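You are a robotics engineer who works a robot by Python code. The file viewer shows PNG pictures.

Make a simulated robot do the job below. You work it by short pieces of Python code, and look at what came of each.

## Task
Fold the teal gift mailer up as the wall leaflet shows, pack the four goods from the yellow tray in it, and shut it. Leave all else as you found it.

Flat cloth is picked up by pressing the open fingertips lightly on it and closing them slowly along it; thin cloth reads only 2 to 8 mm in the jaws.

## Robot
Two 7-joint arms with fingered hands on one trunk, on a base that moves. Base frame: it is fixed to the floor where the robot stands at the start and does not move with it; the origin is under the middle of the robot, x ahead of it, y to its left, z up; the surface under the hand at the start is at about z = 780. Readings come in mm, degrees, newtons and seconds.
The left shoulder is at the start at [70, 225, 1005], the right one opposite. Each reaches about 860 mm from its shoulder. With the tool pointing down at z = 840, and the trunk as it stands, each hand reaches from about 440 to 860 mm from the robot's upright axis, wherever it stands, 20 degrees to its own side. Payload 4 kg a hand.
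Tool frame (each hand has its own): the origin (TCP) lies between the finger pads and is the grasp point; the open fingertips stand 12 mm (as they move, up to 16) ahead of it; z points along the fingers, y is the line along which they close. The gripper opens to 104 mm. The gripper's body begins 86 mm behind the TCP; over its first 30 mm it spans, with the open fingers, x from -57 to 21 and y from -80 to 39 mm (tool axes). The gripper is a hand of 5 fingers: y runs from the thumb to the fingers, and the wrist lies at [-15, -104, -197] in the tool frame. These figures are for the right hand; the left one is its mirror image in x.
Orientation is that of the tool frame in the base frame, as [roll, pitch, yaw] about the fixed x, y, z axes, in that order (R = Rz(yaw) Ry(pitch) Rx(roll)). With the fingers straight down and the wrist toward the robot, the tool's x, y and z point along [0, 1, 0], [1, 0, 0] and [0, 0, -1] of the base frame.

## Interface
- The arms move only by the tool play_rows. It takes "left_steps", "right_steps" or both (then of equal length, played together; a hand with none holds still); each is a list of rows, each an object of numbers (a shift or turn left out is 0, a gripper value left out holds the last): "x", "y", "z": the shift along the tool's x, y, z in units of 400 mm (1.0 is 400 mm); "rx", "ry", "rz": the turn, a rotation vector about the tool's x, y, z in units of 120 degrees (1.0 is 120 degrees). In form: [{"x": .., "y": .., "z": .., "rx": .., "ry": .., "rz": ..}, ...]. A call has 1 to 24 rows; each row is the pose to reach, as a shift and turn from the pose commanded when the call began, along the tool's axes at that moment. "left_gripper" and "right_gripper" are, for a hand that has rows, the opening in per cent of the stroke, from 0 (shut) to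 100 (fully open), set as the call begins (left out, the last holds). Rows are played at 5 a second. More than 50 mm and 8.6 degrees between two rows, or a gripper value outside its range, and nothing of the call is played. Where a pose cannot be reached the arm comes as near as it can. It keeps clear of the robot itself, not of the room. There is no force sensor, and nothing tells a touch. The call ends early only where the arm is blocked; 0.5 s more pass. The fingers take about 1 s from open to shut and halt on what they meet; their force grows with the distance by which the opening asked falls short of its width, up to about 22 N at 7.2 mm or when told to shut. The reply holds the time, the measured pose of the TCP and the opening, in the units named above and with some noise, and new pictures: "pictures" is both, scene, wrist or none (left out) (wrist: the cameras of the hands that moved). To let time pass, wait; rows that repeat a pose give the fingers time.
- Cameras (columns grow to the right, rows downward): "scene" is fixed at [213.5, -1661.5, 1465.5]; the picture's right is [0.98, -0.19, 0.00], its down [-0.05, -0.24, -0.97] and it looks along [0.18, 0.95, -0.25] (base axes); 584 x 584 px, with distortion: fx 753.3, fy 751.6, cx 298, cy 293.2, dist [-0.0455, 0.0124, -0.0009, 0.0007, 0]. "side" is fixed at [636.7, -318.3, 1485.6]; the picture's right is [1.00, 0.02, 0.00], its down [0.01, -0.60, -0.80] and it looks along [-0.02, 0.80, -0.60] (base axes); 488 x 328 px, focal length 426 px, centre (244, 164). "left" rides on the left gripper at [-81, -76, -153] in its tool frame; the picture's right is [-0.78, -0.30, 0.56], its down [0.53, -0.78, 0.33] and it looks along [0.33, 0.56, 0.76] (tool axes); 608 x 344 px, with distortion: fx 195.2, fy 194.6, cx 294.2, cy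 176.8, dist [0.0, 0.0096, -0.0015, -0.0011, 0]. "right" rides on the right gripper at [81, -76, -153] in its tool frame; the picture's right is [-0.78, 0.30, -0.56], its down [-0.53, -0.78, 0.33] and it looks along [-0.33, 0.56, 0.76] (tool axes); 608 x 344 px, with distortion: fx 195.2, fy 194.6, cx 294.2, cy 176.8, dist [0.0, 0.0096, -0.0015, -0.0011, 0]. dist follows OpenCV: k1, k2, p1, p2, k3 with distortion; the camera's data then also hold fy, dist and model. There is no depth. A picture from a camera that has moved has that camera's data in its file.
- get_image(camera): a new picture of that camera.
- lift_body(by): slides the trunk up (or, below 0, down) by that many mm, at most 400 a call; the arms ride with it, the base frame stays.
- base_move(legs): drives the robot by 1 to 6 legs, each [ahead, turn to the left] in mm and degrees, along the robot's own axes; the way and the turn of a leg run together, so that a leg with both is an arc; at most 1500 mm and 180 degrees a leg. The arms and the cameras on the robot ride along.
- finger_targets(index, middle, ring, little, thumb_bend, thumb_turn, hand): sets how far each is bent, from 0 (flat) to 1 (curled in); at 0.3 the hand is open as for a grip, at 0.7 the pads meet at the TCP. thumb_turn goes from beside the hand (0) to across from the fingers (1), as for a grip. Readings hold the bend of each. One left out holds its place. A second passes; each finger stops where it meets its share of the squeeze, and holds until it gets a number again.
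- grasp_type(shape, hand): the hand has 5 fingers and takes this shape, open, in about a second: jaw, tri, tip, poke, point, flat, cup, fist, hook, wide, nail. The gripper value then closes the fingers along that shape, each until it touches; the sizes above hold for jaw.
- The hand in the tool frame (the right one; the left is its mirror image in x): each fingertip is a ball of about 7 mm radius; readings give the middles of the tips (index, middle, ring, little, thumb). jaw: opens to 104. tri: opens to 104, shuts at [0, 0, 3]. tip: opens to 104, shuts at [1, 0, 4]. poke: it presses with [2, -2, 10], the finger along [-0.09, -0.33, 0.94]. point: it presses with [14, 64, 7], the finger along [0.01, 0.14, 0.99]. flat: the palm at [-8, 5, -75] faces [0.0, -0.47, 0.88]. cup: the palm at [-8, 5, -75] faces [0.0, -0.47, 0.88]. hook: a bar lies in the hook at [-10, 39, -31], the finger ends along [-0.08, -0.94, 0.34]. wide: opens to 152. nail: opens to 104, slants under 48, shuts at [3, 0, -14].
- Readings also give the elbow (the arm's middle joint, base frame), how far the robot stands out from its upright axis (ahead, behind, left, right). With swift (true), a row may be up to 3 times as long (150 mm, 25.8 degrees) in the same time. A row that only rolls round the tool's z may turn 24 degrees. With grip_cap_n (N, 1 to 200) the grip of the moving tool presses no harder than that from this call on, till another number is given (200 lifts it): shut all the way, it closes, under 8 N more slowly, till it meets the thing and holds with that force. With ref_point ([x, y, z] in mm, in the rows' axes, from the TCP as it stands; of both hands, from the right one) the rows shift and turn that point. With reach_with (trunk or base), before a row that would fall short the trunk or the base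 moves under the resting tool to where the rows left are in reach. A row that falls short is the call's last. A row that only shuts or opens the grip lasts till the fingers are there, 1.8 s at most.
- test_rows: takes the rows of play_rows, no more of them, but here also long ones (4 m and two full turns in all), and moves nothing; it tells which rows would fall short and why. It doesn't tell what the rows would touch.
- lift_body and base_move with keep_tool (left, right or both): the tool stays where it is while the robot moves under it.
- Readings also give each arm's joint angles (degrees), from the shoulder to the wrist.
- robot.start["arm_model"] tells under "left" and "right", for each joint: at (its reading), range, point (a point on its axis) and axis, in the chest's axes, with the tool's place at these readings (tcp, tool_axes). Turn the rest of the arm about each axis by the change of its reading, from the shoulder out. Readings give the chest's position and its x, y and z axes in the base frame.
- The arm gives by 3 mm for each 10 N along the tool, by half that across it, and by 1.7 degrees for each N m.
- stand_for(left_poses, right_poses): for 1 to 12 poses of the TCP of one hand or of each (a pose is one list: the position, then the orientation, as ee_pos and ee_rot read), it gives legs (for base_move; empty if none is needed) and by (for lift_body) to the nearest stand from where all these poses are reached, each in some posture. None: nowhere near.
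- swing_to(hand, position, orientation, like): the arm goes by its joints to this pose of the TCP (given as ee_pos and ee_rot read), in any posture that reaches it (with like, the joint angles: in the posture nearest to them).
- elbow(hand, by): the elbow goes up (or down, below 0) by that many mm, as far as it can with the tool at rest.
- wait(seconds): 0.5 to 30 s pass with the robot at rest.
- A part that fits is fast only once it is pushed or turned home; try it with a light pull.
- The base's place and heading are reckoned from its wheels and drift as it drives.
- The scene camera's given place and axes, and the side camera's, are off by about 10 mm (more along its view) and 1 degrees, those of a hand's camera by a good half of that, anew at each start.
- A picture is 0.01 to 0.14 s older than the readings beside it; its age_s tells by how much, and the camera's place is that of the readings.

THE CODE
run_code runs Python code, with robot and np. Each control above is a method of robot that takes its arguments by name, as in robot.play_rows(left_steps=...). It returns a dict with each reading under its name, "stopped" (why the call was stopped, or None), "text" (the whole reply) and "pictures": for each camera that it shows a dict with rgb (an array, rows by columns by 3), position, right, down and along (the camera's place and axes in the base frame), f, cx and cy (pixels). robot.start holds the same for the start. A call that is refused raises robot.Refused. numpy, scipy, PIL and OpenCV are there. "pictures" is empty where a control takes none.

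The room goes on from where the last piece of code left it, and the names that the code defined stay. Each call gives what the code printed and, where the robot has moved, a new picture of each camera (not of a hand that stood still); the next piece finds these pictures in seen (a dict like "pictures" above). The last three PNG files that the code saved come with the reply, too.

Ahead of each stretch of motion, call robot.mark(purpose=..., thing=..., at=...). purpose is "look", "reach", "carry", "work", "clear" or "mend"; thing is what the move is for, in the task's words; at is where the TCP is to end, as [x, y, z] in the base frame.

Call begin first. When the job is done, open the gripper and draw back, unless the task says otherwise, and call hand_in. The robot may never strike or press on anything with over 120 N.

Request:
begin()

```text
The code runs in /workdir/runs/start0.
time_s: 0.0
left_ee_pos: [283.6, 424.7, 986.2]
left_ee_rot: [180.0, 0.0, 90.0]
left_grip_width: 103.5
left_shape: jaw
left_bend: [0.3, 0.3, 0.3, 0.3, 0.3, 0.97]
left_fingertips: [[-6.0, 57.6, 3.0], [10.9, 59.0, 4.4], [28.0, 60.0, 0.0], [43.1, 57.1, -19.5], [-0.4, -59.2, 2.6]]
left_joint angles: [-14.6, 71.2, 76.6, 131.5, 96.9, -115.2, 25.7]
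left_elbow: [52.1, 545.3, 919.3]
right_ee_pos: [570.9, 38.1, 1001.7]
right_ee_rot: [180.0, 0.0, 89.9]
right_grip_width: 103.4
right_shape: jaw
right_bend: [0.3, 0.3, 0.3, 0.3, 0.3, 0.97]
right_fingertips: [[6.1, 58.6, 2.2], [-11.2, 59.0, 3.9], [-28.3, 58.8, 0.6], [-42.9, 56.8, -18.6], [-0.3, -59.4, 2.5]]
right_joint angles: [108.4, 9.9, -79.4, 82.9, -109.2, 94.6, -109.6]
right_elbow: [381.0, -265.7, 1111.8]
trunk travel left (down, up): [-500.0, 440.0]
robot x, y, heading: [-0.7, -0.8, 0.0]
stands out: [647.0, 270.0, 610.0, 330.0]
chest position: [-0.5, 0.0, 1004.4]
chest axes: [[1.0, 0.0, -0.0001], [0.0, 1.0, -0.0002], [0.0001, 0.0002, 1.0]]
at 0 s; pictures: scene, right, left, side
```

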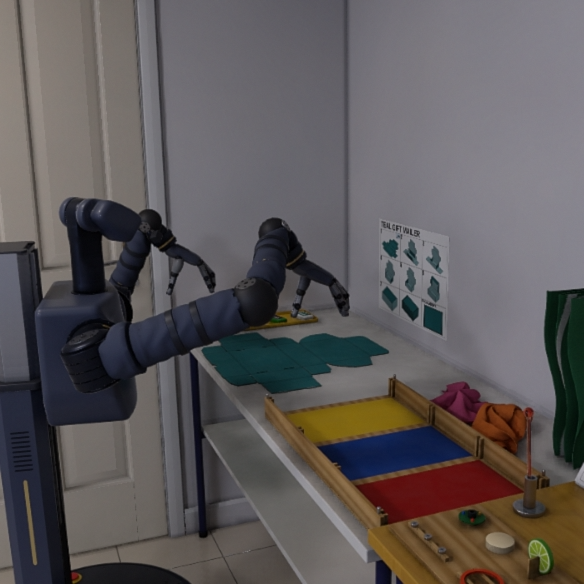

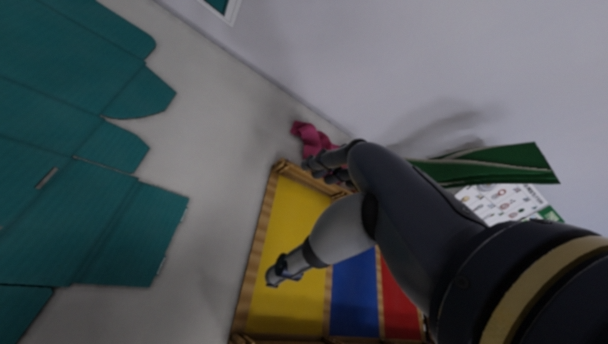

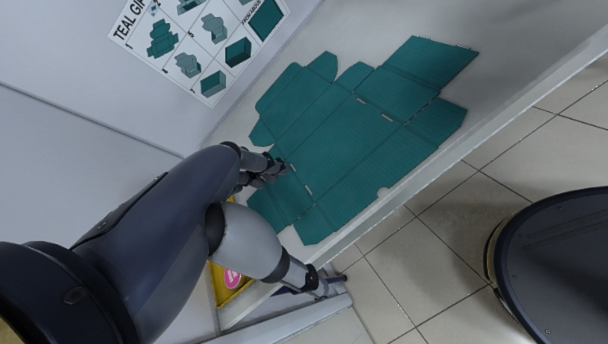

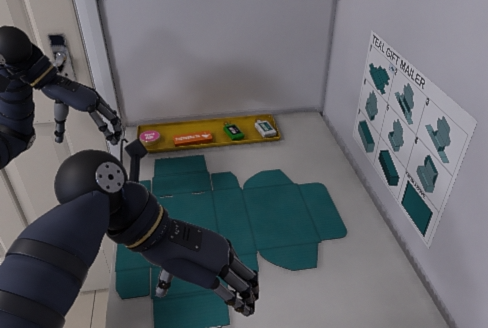

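```python
from PIL import Image
import cv2, json
print(robot.start.keys())
for k,v in robot.start['pictures'].items():
    print(k,{a:(b if a!='rgb' else b.shape) for a,b in v.items()})
print(json.dumps(robot.start['arm_model'],default=str))
def up(img,box,s,name):
    im=Image.fromarray(img).crop(box)
    im=im.resize((int(im.width*s),int(im.height*s)),Image.LANCZOS); im.save(name)
P=robot.start['pictures']
up(P['side']['rgb'],(340,20,488,260),5,'a.png')
up(P['left']['rgb'],(90,0,310,120),5,'b.png')
up(P['scene']['rgb'],(370,210,460,350),8,'c.png')
```

```text
dict_keys(['stopped', 'text', 'time_s', 'left_ee_pos', 'left_ee_rot', 'left_grip_width', 'left_shape', 'left_bend', 'left_fingertips', 'left_joint angles', 'left_elbow', 'right_ee_pos', 'right_ee_rot', 'right_grip_width', 'right_shape', 'right_bend', 'right_fingertips', 'right_joint angles', 'right_elbow', 'trunk travel left (down, up)', 'robot x, y, heading', 'stands out', 'chest position', 'chest axes', 'pictures', 'arm_model'])
scene {'position': array([  213.5, -1661.5,  1465.5]), 'right': array([ 0.9823, -0.1874,  0.    ]), 'down': array([-0.0467, -0.2449, -0.9684]), 'along': array([ 0.1815,  0.9513, -0.2493]), 'f': 753.3, 'cx': 298.0, 'cy': 293.2, 'fy': 751.6, 'dist': array([-0.0455,  0.0124, -0.0009,  0.0007,  0.    ]), 'model': 'radial', 'age_s': 0.047, 'rgb': (584, 584, 3)}
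right {'position': array([ 494.9,  121.1, 1154.4]), 'right': array([ 0.2954, -0.7754,  0.5581]), 'down': array([-0.7766, -0.535 , -0.3324]), 'along': array([ 0.5563, -0.3353, -0.7603]), 'f': 195.2, 'cx': 294.2, 'cy': 176.8, 'fy': 194.6, 'dist': array([ 0.    ,  0.0096, -0.0015, -0.0011,  0.    ]), 'model': 'radial', 'age_s': 0.047, 'rgb': (344, 608, 3)}
left {'position': array([ 206. ,  344.8, 1137.6]), 'right': array([-0.2958, -0.7763, -0.5568]), 'down': array([-0.7771,  0.5344, -0.3324]), 'along': array([ 0.5556,  0.3343, -0.7613]), 'f': 195.2, 'cx': 294.2, 'cy': 176.8, 'fy': 194.6, 'dist': array([ 0.    ,  0.0096, -0.0015, -0.0011,  0.    ]), 'model': 'radial', 'age_s': 0.04, 'rgb': (344, 608, 3)}
side {'position': array([ 636.7, -318.3, 1485.6]), 'right': array([0.9997, 0.0233, 0.    ]), 'down': array([ 0.0141, -0.6031, -0.7975]), 'along': array([-0.0186,  0.7973, -0.6033]), 'f': 425.8, 'cx': 244.0, 'cy': 164.0, 'age_s': 0.049, 'rgb': (328, 488, 3)}
{"left": {"at": [-14.62, 71.19, 76.64, 131.46, 96.91, -115.17, 25.66], "range": [[-66.0, 170.0], [-23.0, 147.0], [-147.0, 147.0], [2.0, 144.0], [-164.0, 164.0], [-115.0, 115.0], [-172.0, 172.0]], "point": [[69.9, 154.8, 0.1], [69.9, 224.8, 0.1], [61.8, 318.5, -30.7], [52.1, 543.5, -86.1], [96.2, 522.9, 2.7], [179.6, 440.3, 177.8], [212.7, 440.3, 133.8]], "axis": [[0.0, -1.0, -0.0002], [0.9676, 0.0001, -0.2523], [0.0813, -0.9467, 0.3117], [0.8863, -0.0744, -0.4572], [-0.3955, 0.3919, -0.8306], [-0.3458, -0.9014, -0.2607], [-0.6019, 0.0, 0.7986]], "slides": [false, false, false, false, false, false, false], "tcp": [284.0, 425.3, -19.5], "tool_axes": [[0.0, 1.0, 0.0001], [1.0, 0.0, 0.0001], [0.0001, 0.0001, -1.0]]}, "right": {"at": [108.36, 9.92, -79.37, 82.86, -109.17, 94.62, -109.57], "range": [[-66.0, 170.0], [-23.0, 147.0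], [-147.0, 147.0], [2.0, 144.0], [-164.0, 164.0], [-115.0, 115.0], [-172.0, 172.0]], "point": [[69.9, -155.2, 0.0], [69.9, -225.2, 0.0], [162.4, -242.3, 30.8], [380.4, -262.7, 107.0], [420.4, -175.4, 138.9], [466.3, 22.6, 194.9], [499.4, 22.6, 151.0]], "axis": [[0.0, -1.0, -0.0002], [0.3151, 0.0002, -0.9491], [0.9349, -0.1724, 0.3103], [-0.3399, -0.182, 0.9227], [0.2181, 0.9391, 0.2655], [-0.7525, 0.335, -0.567], [0.6018, 0.0003, -0.7986]], "slides": [false, false, false, false, false, false, false], "tcp": [570.8, 37.6, -2.3], "tool_axes": [[-0.0001, 1.0, 0.0003], [1.0, 0.0001, 0.0], [0.0, 0.0003, -1.0]]}}
at 0 s; pictures: a.png, b.png, c.png
```

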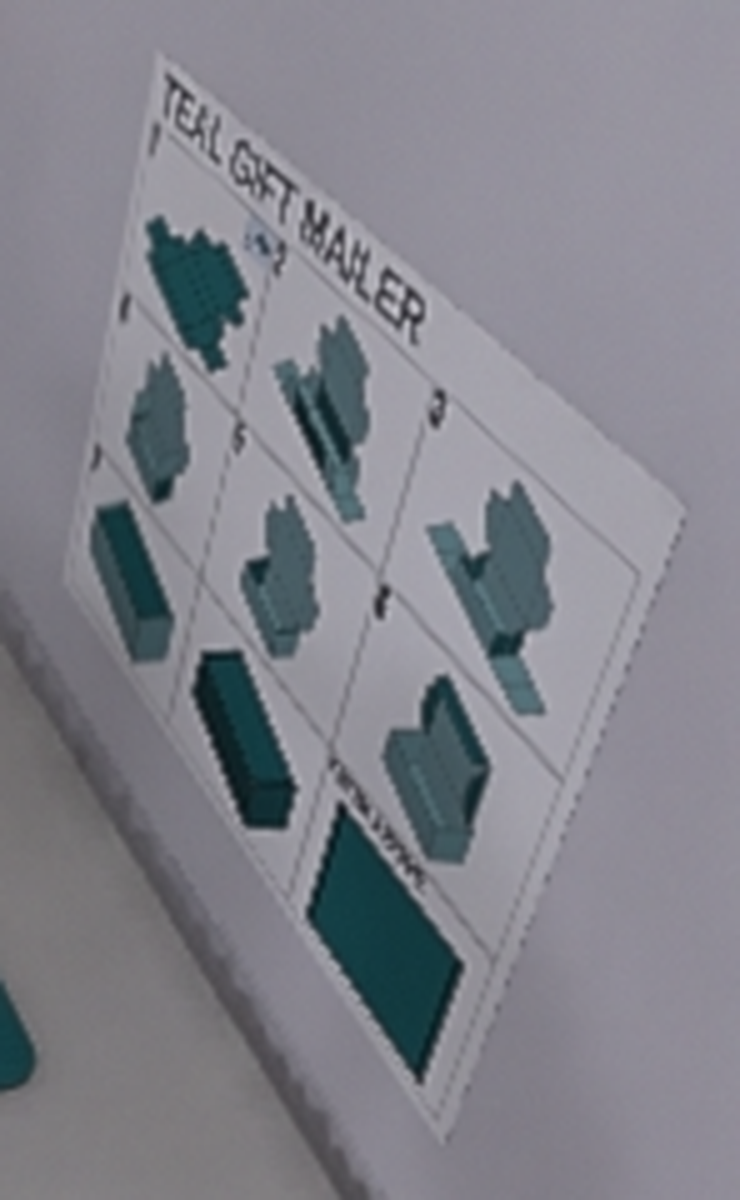

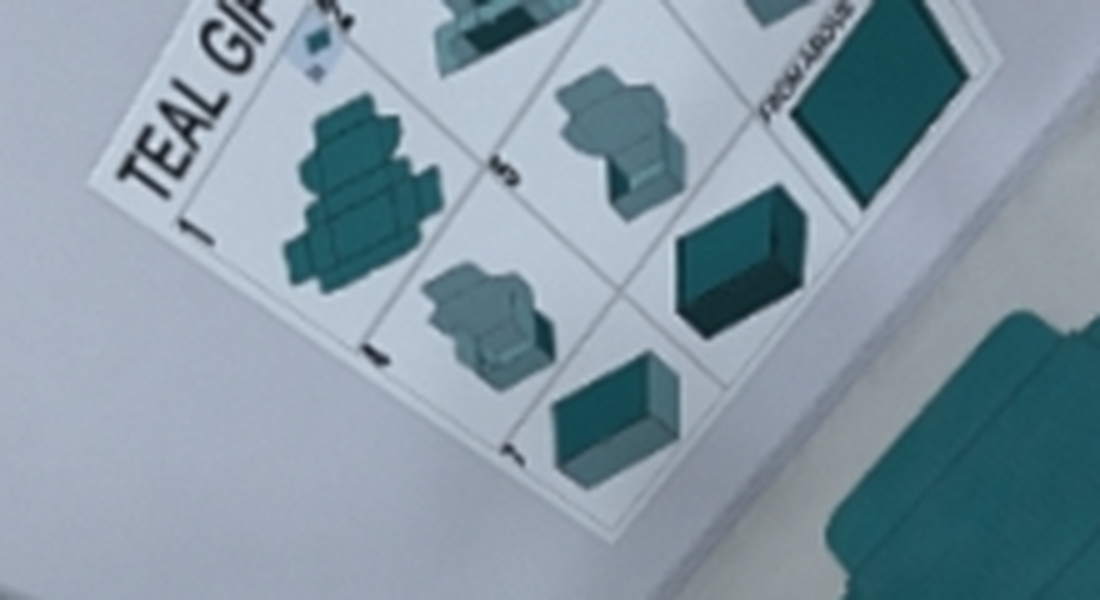

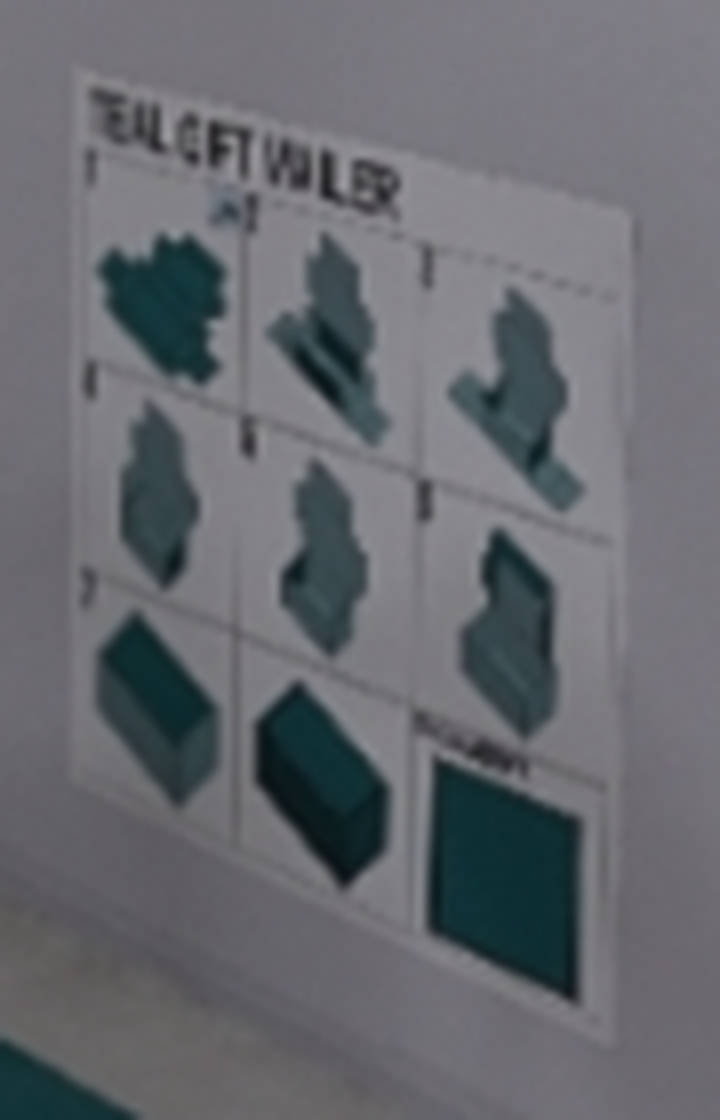

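```python
from scipy.spatial.transform import Rotation as Rot
def camK(c):
    K=np.array([[c['f'],0,c['cx']],[0,c.get('fy',c['f']),c['cy']],[0,0,1.]])
    d=np.array(c.get('dist',np.zeros(5)),float)
    R=np.array([c['right'],c['down'],c['along']],float)
    U,S,V=np.linalg.svd(R); R=U@V
    return K,d,R,np.array(c['position'],float)
def proj(c,P):
    K,d,R,t=camK(c); P=np.asarray(P,float); sh=P.shape[:-1]
    q=(P.reshape(-1,3)-t)@R.T
    z=np.where(q[:,2]>1,q[:,2],np.nan)
    x=q[:,0]/z;y=q[:,1]/z;r2=x*x+y*y
    k=1+d[0]*r2+d[1]*r2**2+d[4]*r2**3
    xd=x*k+2*d[2]*x*y+d[3]*(r2+2*x*x); yd=y*k+d[2]*(r2+2*y*y)+2*d[3]*x*y
    return np.stack([K[0,0]*xd+K[0,2],K[1,1]*yd+K[1,2]],-1).reshape(sh+(2,))
def ray(c,uv):
    K,d,R,t=camK(c)
    n=cv2.undistortPointsIter(np.array(uv,float).reshape(-1,1,2),K,d,None,None,(3,50,1e-9)).reshape(-1,2)
    v=np.c_[n,np.ones(len(n))]@R
    return t,v/np.linalg.norm(v,axis=1,keepdims=True)
def onplane(c,uv,val=780,ax=2):
    t,v=ray(c,uv); s=(val-t[ax])/v[:,ax]; return t+v*s[:,None]
def avg(cam,n=6):
    a=[]
    for i in range(n):
        r=robot.get_image(camera=cam); c=r['pictures'][cam]; a.append(c['rgb'].astype(float))
    c=dict(c); c['rgb']=np.mean(a,0).round().astype(np.uint8); return c
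def ortho(c,x0,x1,y0,y1,z=780,s=1.5,grid=50,gain=1.3):
    # picture: up=+x, right=-y
    xs=np.arange(x1,x0,-1/s); ys=np.arange(y1,y0,-1/s)
    Y,X=np.meshgrid(ys,xs); uv=proj(c,np.stack([X,Y,np.full_like(X,z)],-1)).astype(np.float32)
    uv=np.nan_to_num(uv,nan=-10)
    im=cv2.remap(c['rgb'],uv[...,0],uv[...,1],cv2.INTER_CUBIC)
    im=np.clip(im*gain,0,255).astype(np.uint8)
    if grid:
        for x in np.arange(np.ceil(x0/grid)*grid,x1,grid):
            r=int((x1-x)*s); cv2.putText(im,str(int(x)),(0,r),0,0.4,(255,255,0),1)
            for y in np.arange(np.ceil(y0/grid)*grid,y1,grid):
                cv2.circle(im,(int((y1-y)*s),r),1,(255,0,0),-1)
        for y in np.arange(np.ceil(y0/grid)*grid,y1,grid):
            cv2.putText(im,str(int(y)),(int((y1-y)*s)-10,12),0,0.4,(255,255,0),1)
    return im
def save(im,n): Image.fromarray(im).save(n)
C0={k:avg(k) for k in ['scene','side','left','right']}
save(ortho(C0['side'],300,950,-100,900,s=1.2),'a.png')
save(ortho(C0['left'],300,950,-100,900,s=1.2),'b.png')
save(ortho(C0['right'],300,950,-100,900,s=1.2),'c.png')
```

```text
at 0 s; pictures: a.png, b.png, c.png
```

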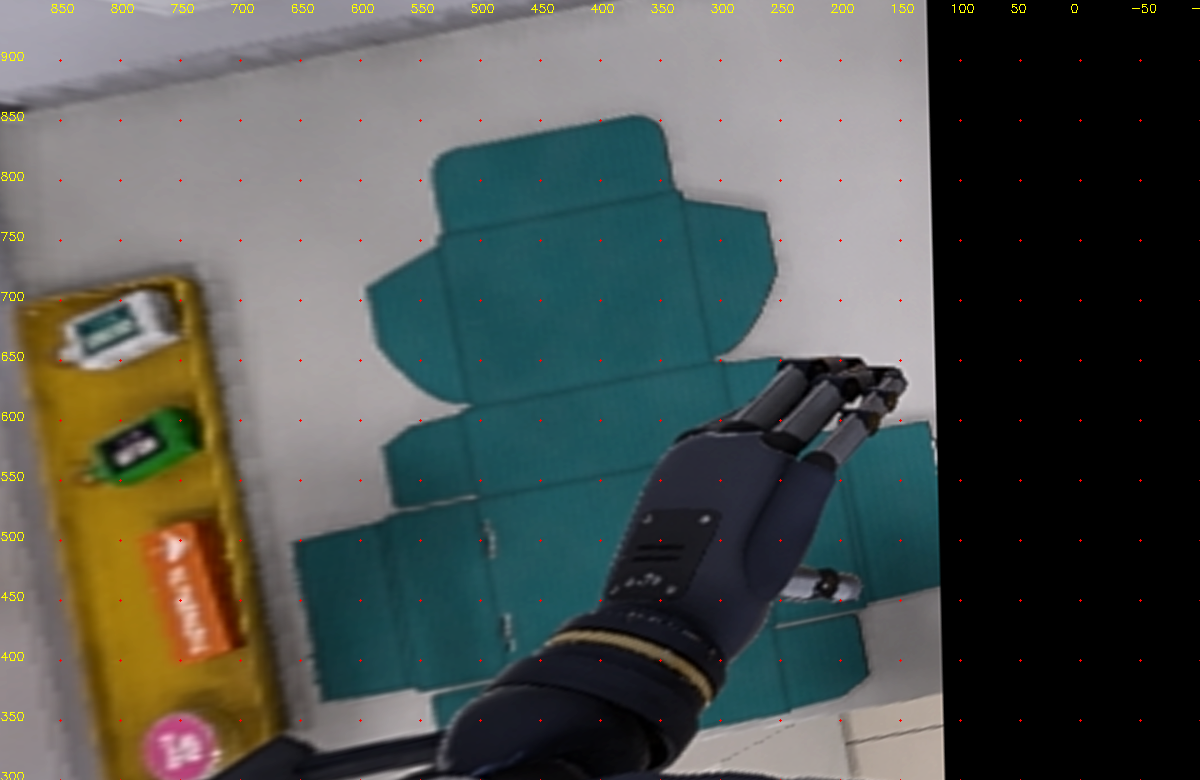

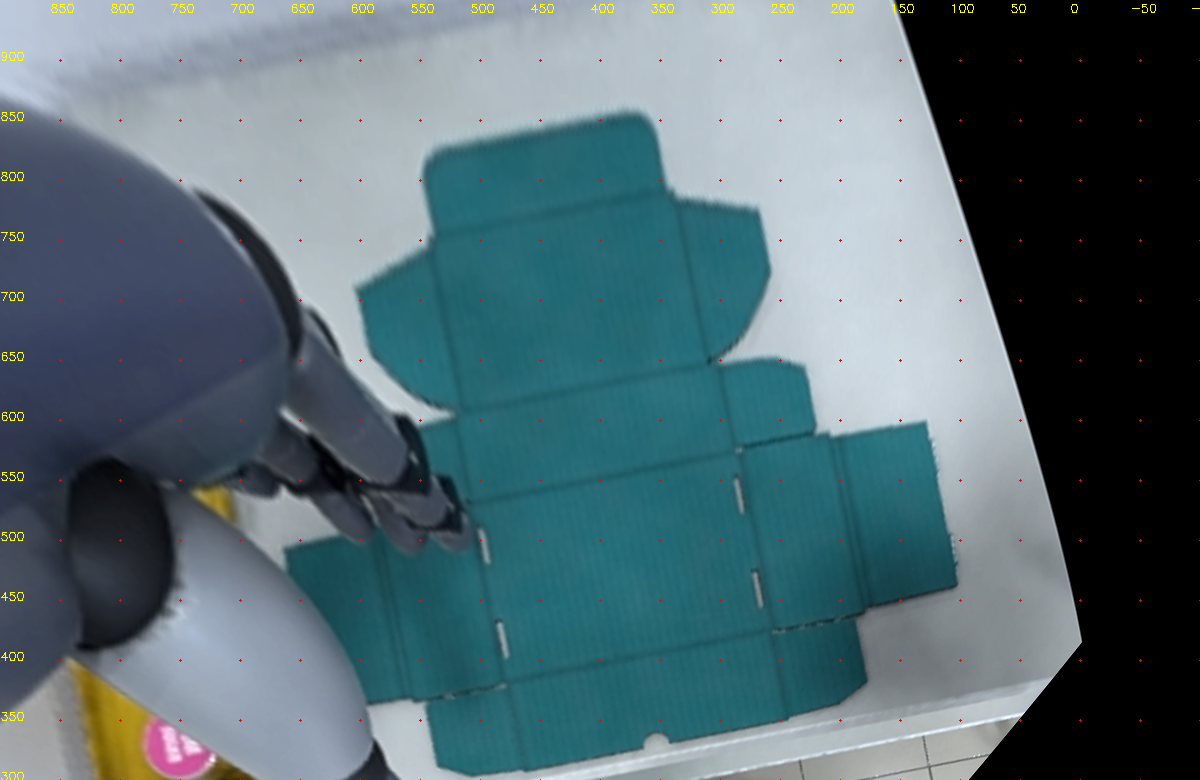

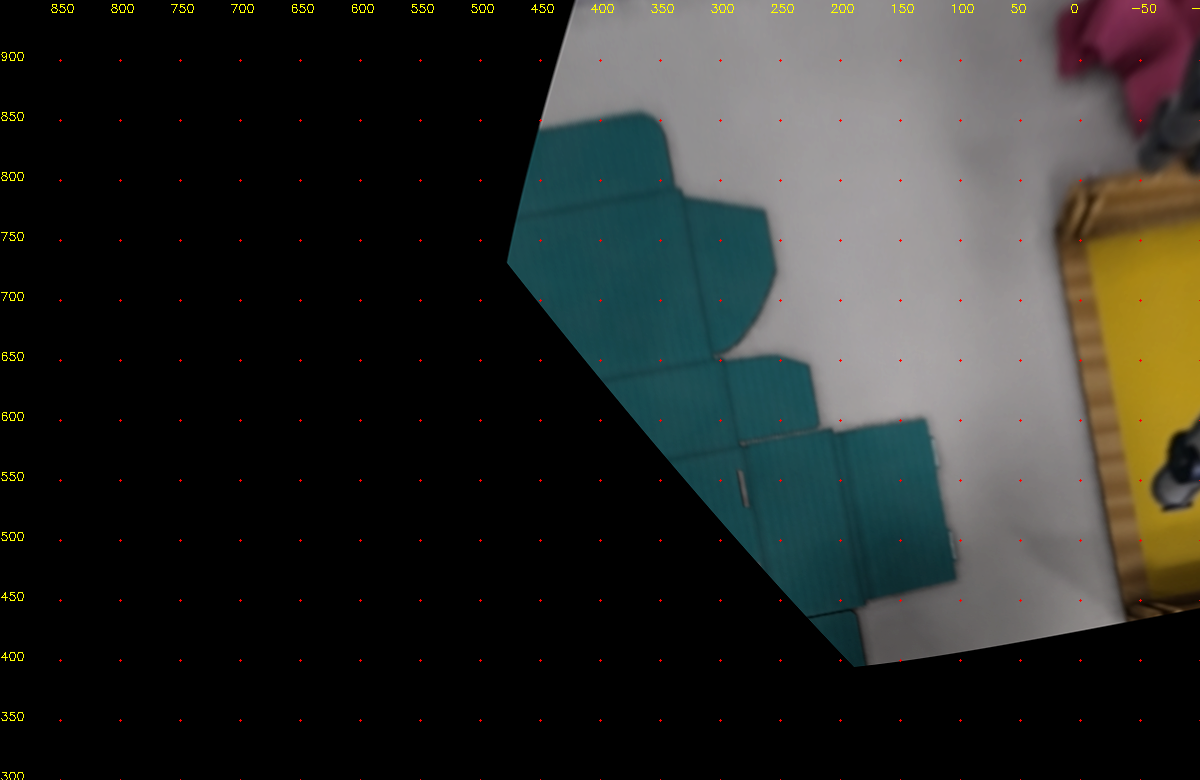

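```python
def warp(img,src,W=1100,H=1000):
    Hm=cv2.getPerspectiveTransform(np.float32(src),np.float32([[0,0],[W,0],[W,H],[0,H]]))
    return cv2.warpPerspective(img,Hm,(W,H),flags=cv2.INTER_LANCZOS4)
s=[(340+158/5-.5,20+50/5-.5),(340+688/5-.5,20+508/5-.5),(340+443/5-.5,20+1143/5-.5),(340+62/5-.5,20+578/5-.5)]
a=warp(C0['side']['rgb'],s); save(np.clip(a*1.5,0,255).astype(np.uint8),'a.png')
s2=[(370+75/8-.5,210+68/8-.5),(370+630/8-.5,210+212/8-.5),(370+612/8-.5,210+1045/8-.5),(370+72/8-.5,210+780/8-.5)]
a=warp(C0['scene']['rgb'],s2); save(np.clip(a*1.8,0,255).astype(np.uint8),'b.png')
# triangulate corners
def tri(obs):
    A=np.zeros((3,3));b=np.zeros(3)
    for c,uv in obs:
        t,v=ray(c,[uv]);v=v[0];M=np.eye(3)-np.outer(v,v);A+=M;b+=M@t
    p=np.linalg.solve(A,b)
    return p,[np.round(proj(c,p)-uv,1) for c,uv in obs]
for i in range(4): print(tri([(C0['side'],s[i]),(C0['scene'],s2[i])]))
cs=[tri([(C0['side'],s[i]),(C0['scene'],s2[i])])[0] for i in range(4)]
uv=proj(C0['left'],np.array(cs)); print(uv)
a=warp(C0['left']['rgb'],uv); save(a,'c.png')
```

```text
(array([ 975.3768742 ,  868.37313293, 1063.9999715 ]), [array([3.5, 0.9]), array([-2.8, -0.4])])
(array([1034.03350191,  341.02778098, 1089.22658313]), [array([-1.2,  0.2]), array([ 0.6, -0.2])])
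(array([1026.57968467,  316.95614719,  782.88343891]), [array([2.5, 0.2]), array([-1.7,  0.3])])
(array([956.34281032, 790.11721847, 761.00937985]), [array([3.9, 1. ]), array([-3.5, -0.4])])
[[115.90205259  88.61137207]
 [206.07977626 -79.73222947]
 [287.62070317  30.68827926]
 [211.99889192 126.41541112]]
at 0 s; pictures: a.png, b.png, c.png
```

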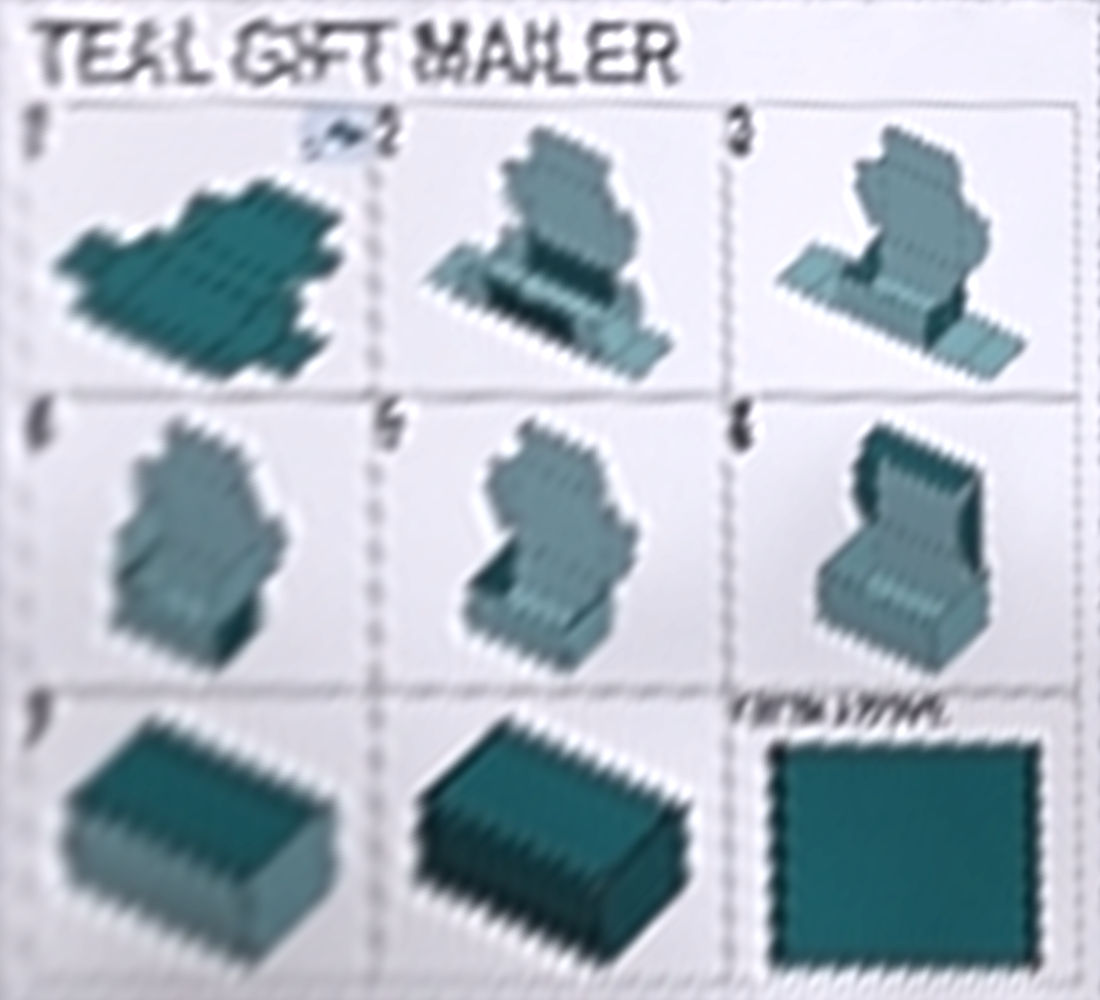

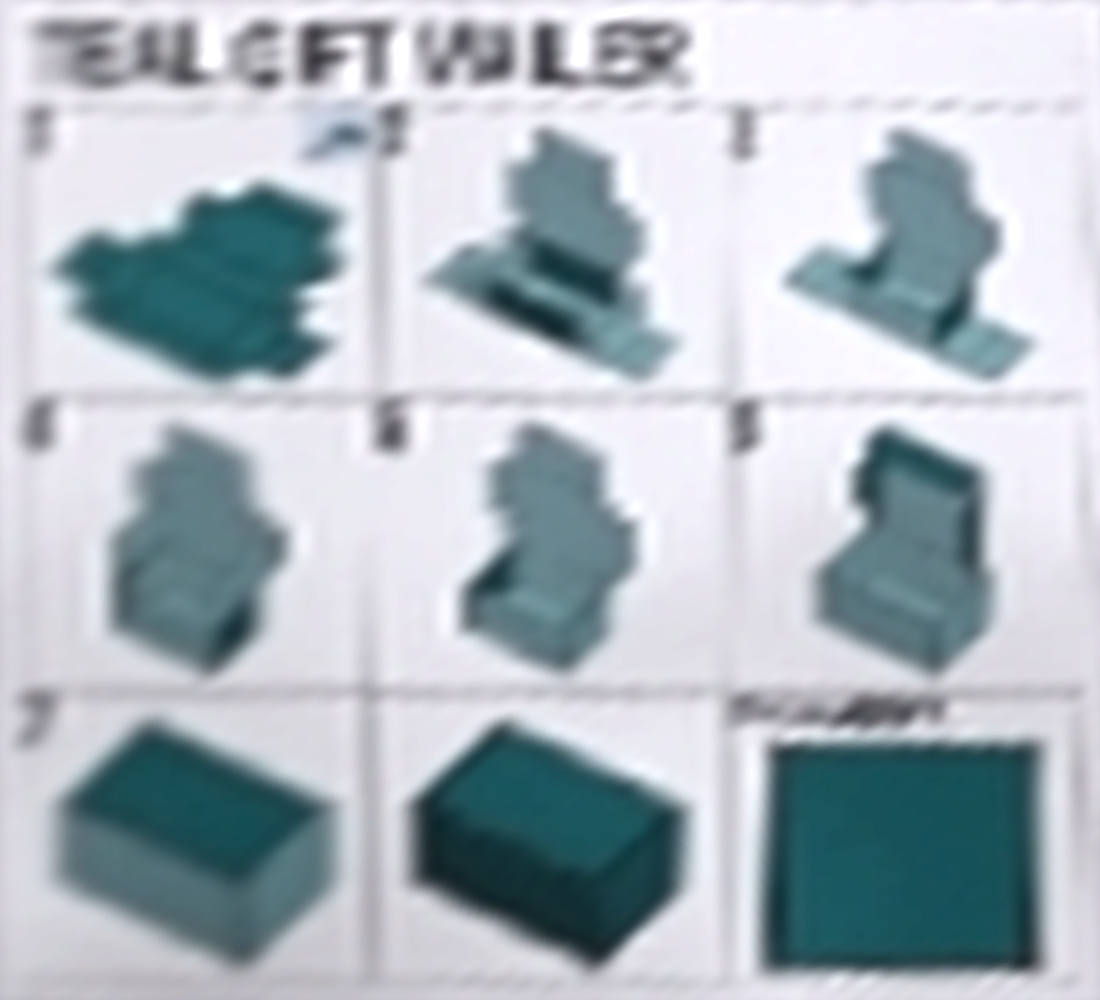

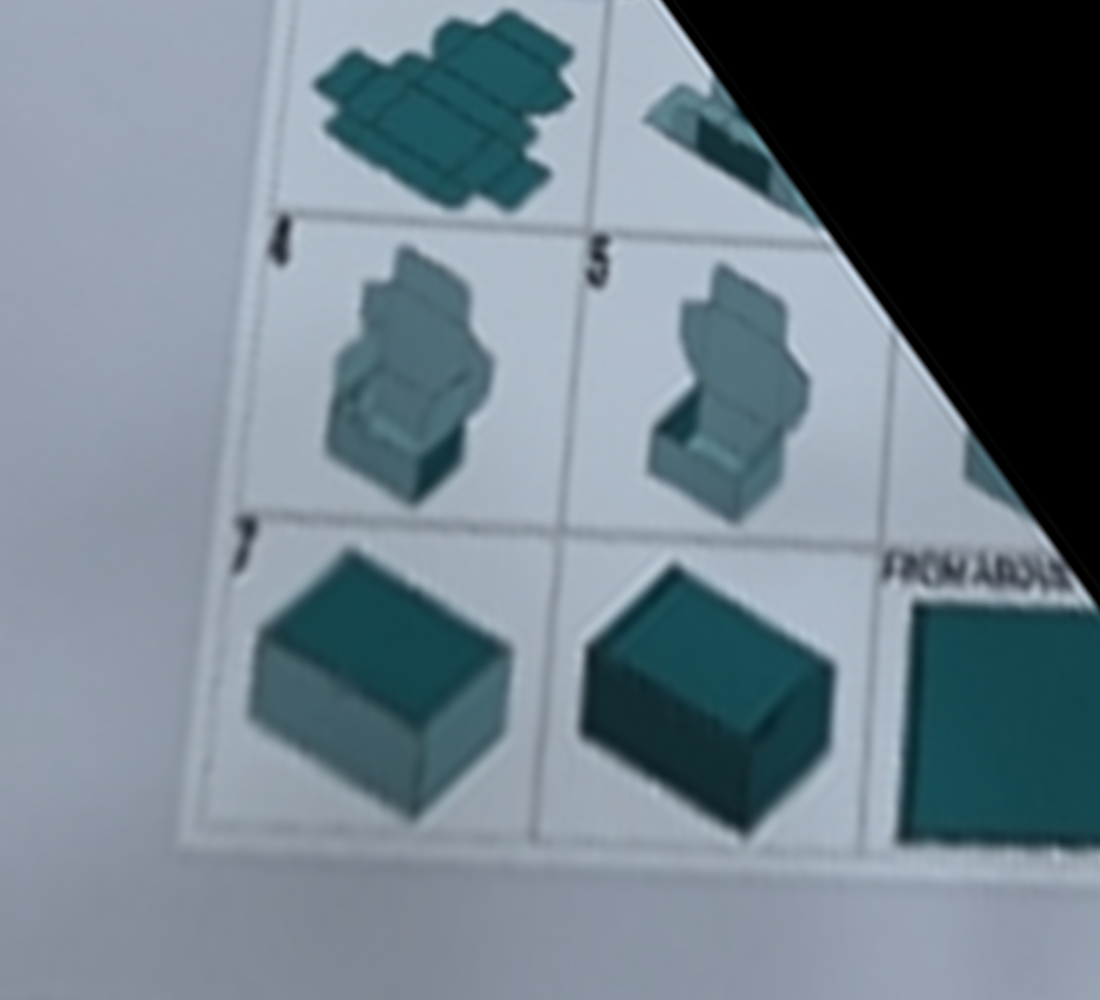

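```python
def up(img,box,s,name,g=1.0):
    im=Image.fromarray(np.clip(img*g,0,255).astype(np.uint8)).crop(box)
    im=im.resize((int(im.width*s),int(im.height*s)),Image.BICUBIC); im.save(name)
up(C0['left']['rgb'],(230,20,500,260),5,'a.png',1.3)
up(C0['right']['rgb'],(0,0,260,344),4,'b.png',1.6)
up(C0['scene']['rgb'],(180,290,410,410),6,'c.png',1.8)
```

```text
at 0 s; pictures: a.png, b.png, c.png
```

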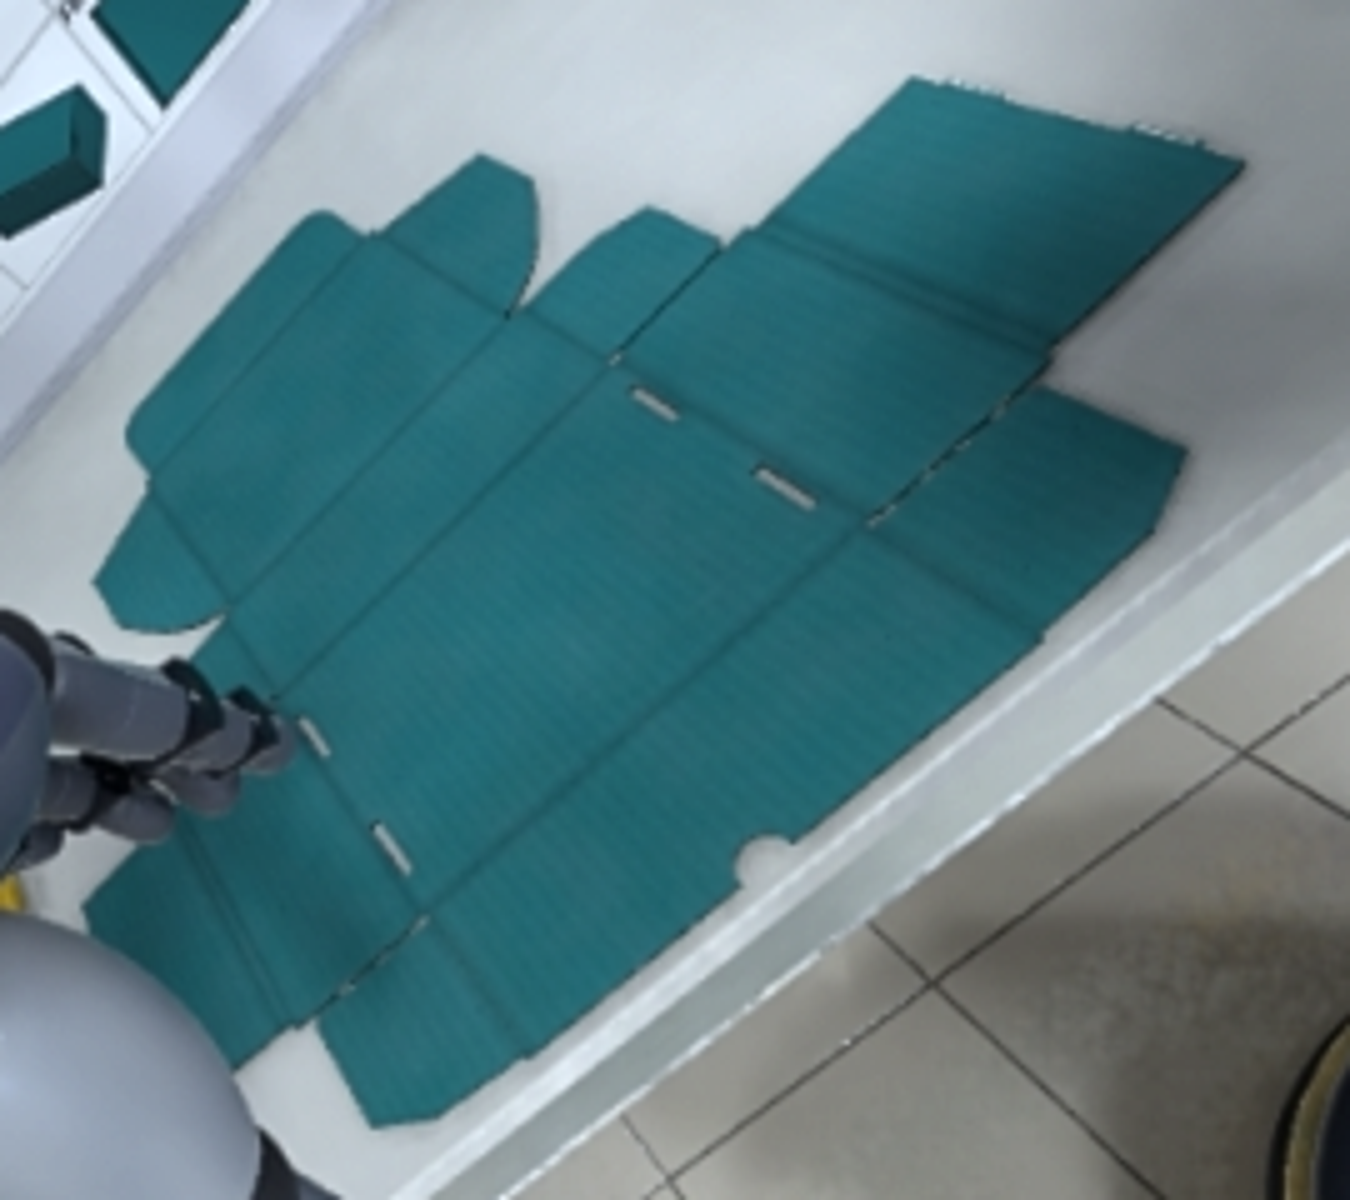

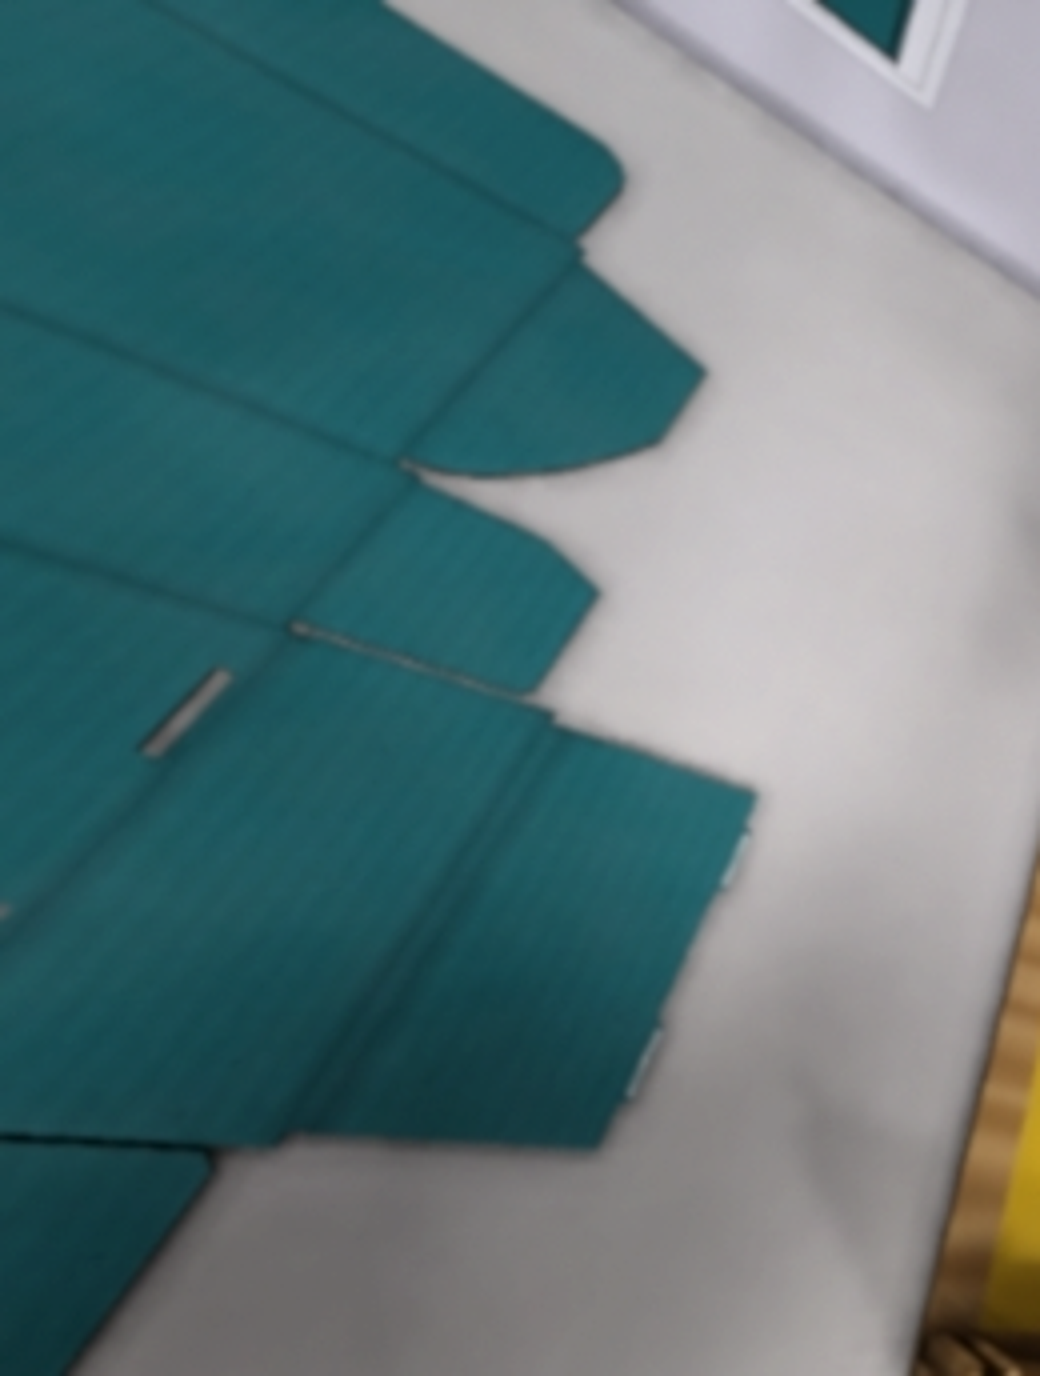

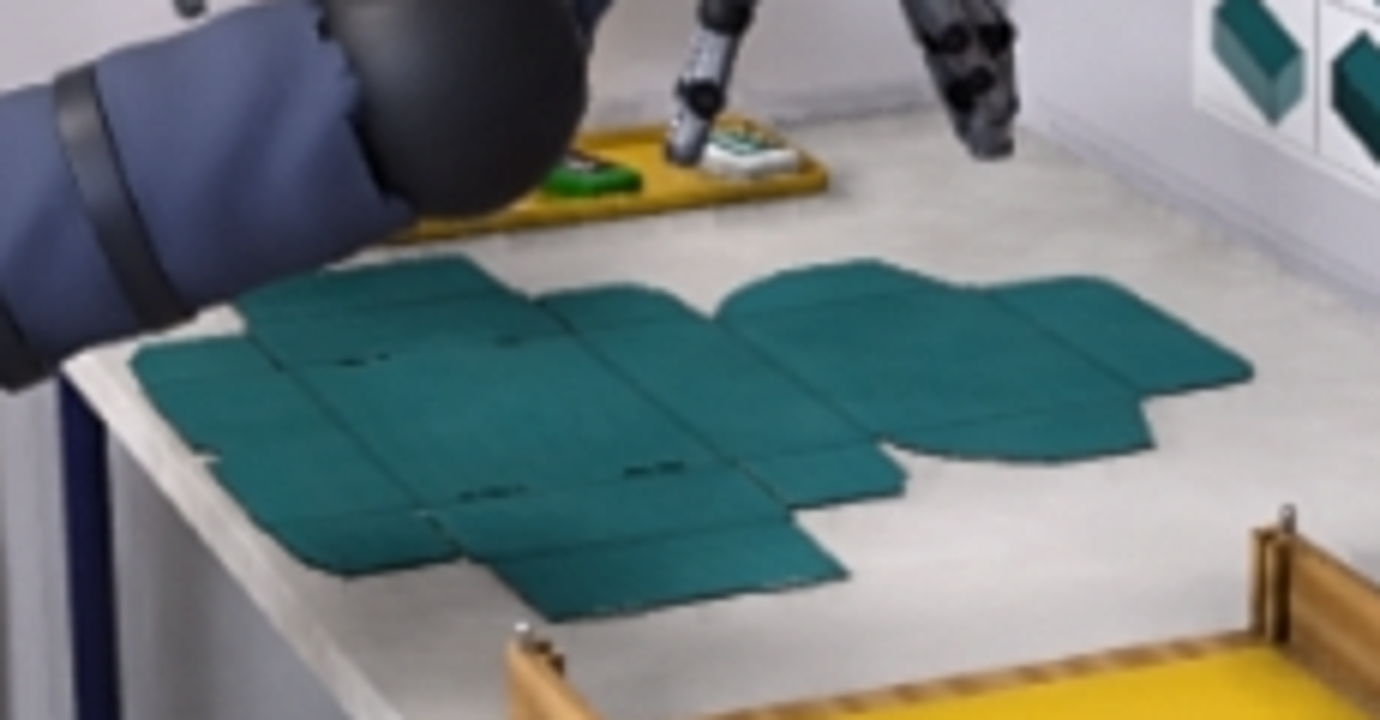

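```python
class Fr:
    def __init__(s,x,y,a,z=780): s.o=np.array([x,y,z],float); s.a=a; s.R=Rot.from_euler('z',a,degrees=True).as_matrix()
    def w(s,p): return np.asarray(p,float)@s.R.T+s.o
    def l(s,p): return (np.asarray(p,float)-s.o)@s.R
B=Fr(478,381,10.7)
def orthoB(c,u0,u1,v0,v1,z=1.5,s=2,grid=20,gain=1.3,F=None,lab=1):
    F=F or B
    xs=np.arange(u1,u0,-1/s); ys=np.arange(v1,v0,-1/s)
    Y,X=np.meshgrid(ys,xs); uv=proj(c,F.w(np.stack([X,Y,np.full_like(X,z)],-1))).astype(np.float32)
    uv=np.nan_to_num(uv,nan=-10)
    im=cv2.remap(c['rgb'],uv[...,0],uv[...,1],cv2.INTER_CUBIC)
    im=np.clip(im*gain,0,255).astype(np.uint8)
    if grid:
        for x in np.arange(np.ceil(u0/grid)*grid,u1,grid):
            r=int(round((u1-x)*s)); cv2.putText(im,str(int(x)),(0,r+4),0,0.4,(255,255,0),1)
            for y in np.arange(np.ceil(v0/grid)*grid,v1,grid):
                cv2.circle(im,(int(round((v1-y)*s)),r),1,(255,0,0),-1)
        for y in np.arange(np.ceil(v0/grid)*grid,v1,grid):
            cv2.putText(im,str(int(y)),(int((v1-y)*s)-10,12),0,0.35,(255,255,0),1)
    return im
save(orthoB(C0['left'],-200,380,-300,300,s=2),'a.png')
save(orthoB(C0['side'],-200,500,-300,560,s=1.5),'b.png')
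save(orthoB(C0['right'],-120,380,-420,60,s=2.4),'c.png')
# room: wall foot lines
for uv in [(150,521),(185,513),(215,506),(203,533),(20,566),(110,545)]:
    print(uv,B.l(onplane(C0['scene'],[uv],0))[0].round())
```

```text
(150, 521) [-255.  470. -780.]
(185, 513) [-124.  479. -780.]
(215, 506) [  -8.  487. -780.]
(203, 533) [ -96.  326. -780.]
(20, 566) [-704.  348. -780.]
(110, 545) [-411.  367. -780.]
at 0 s; pictures: a.png, b.png, c.png
```

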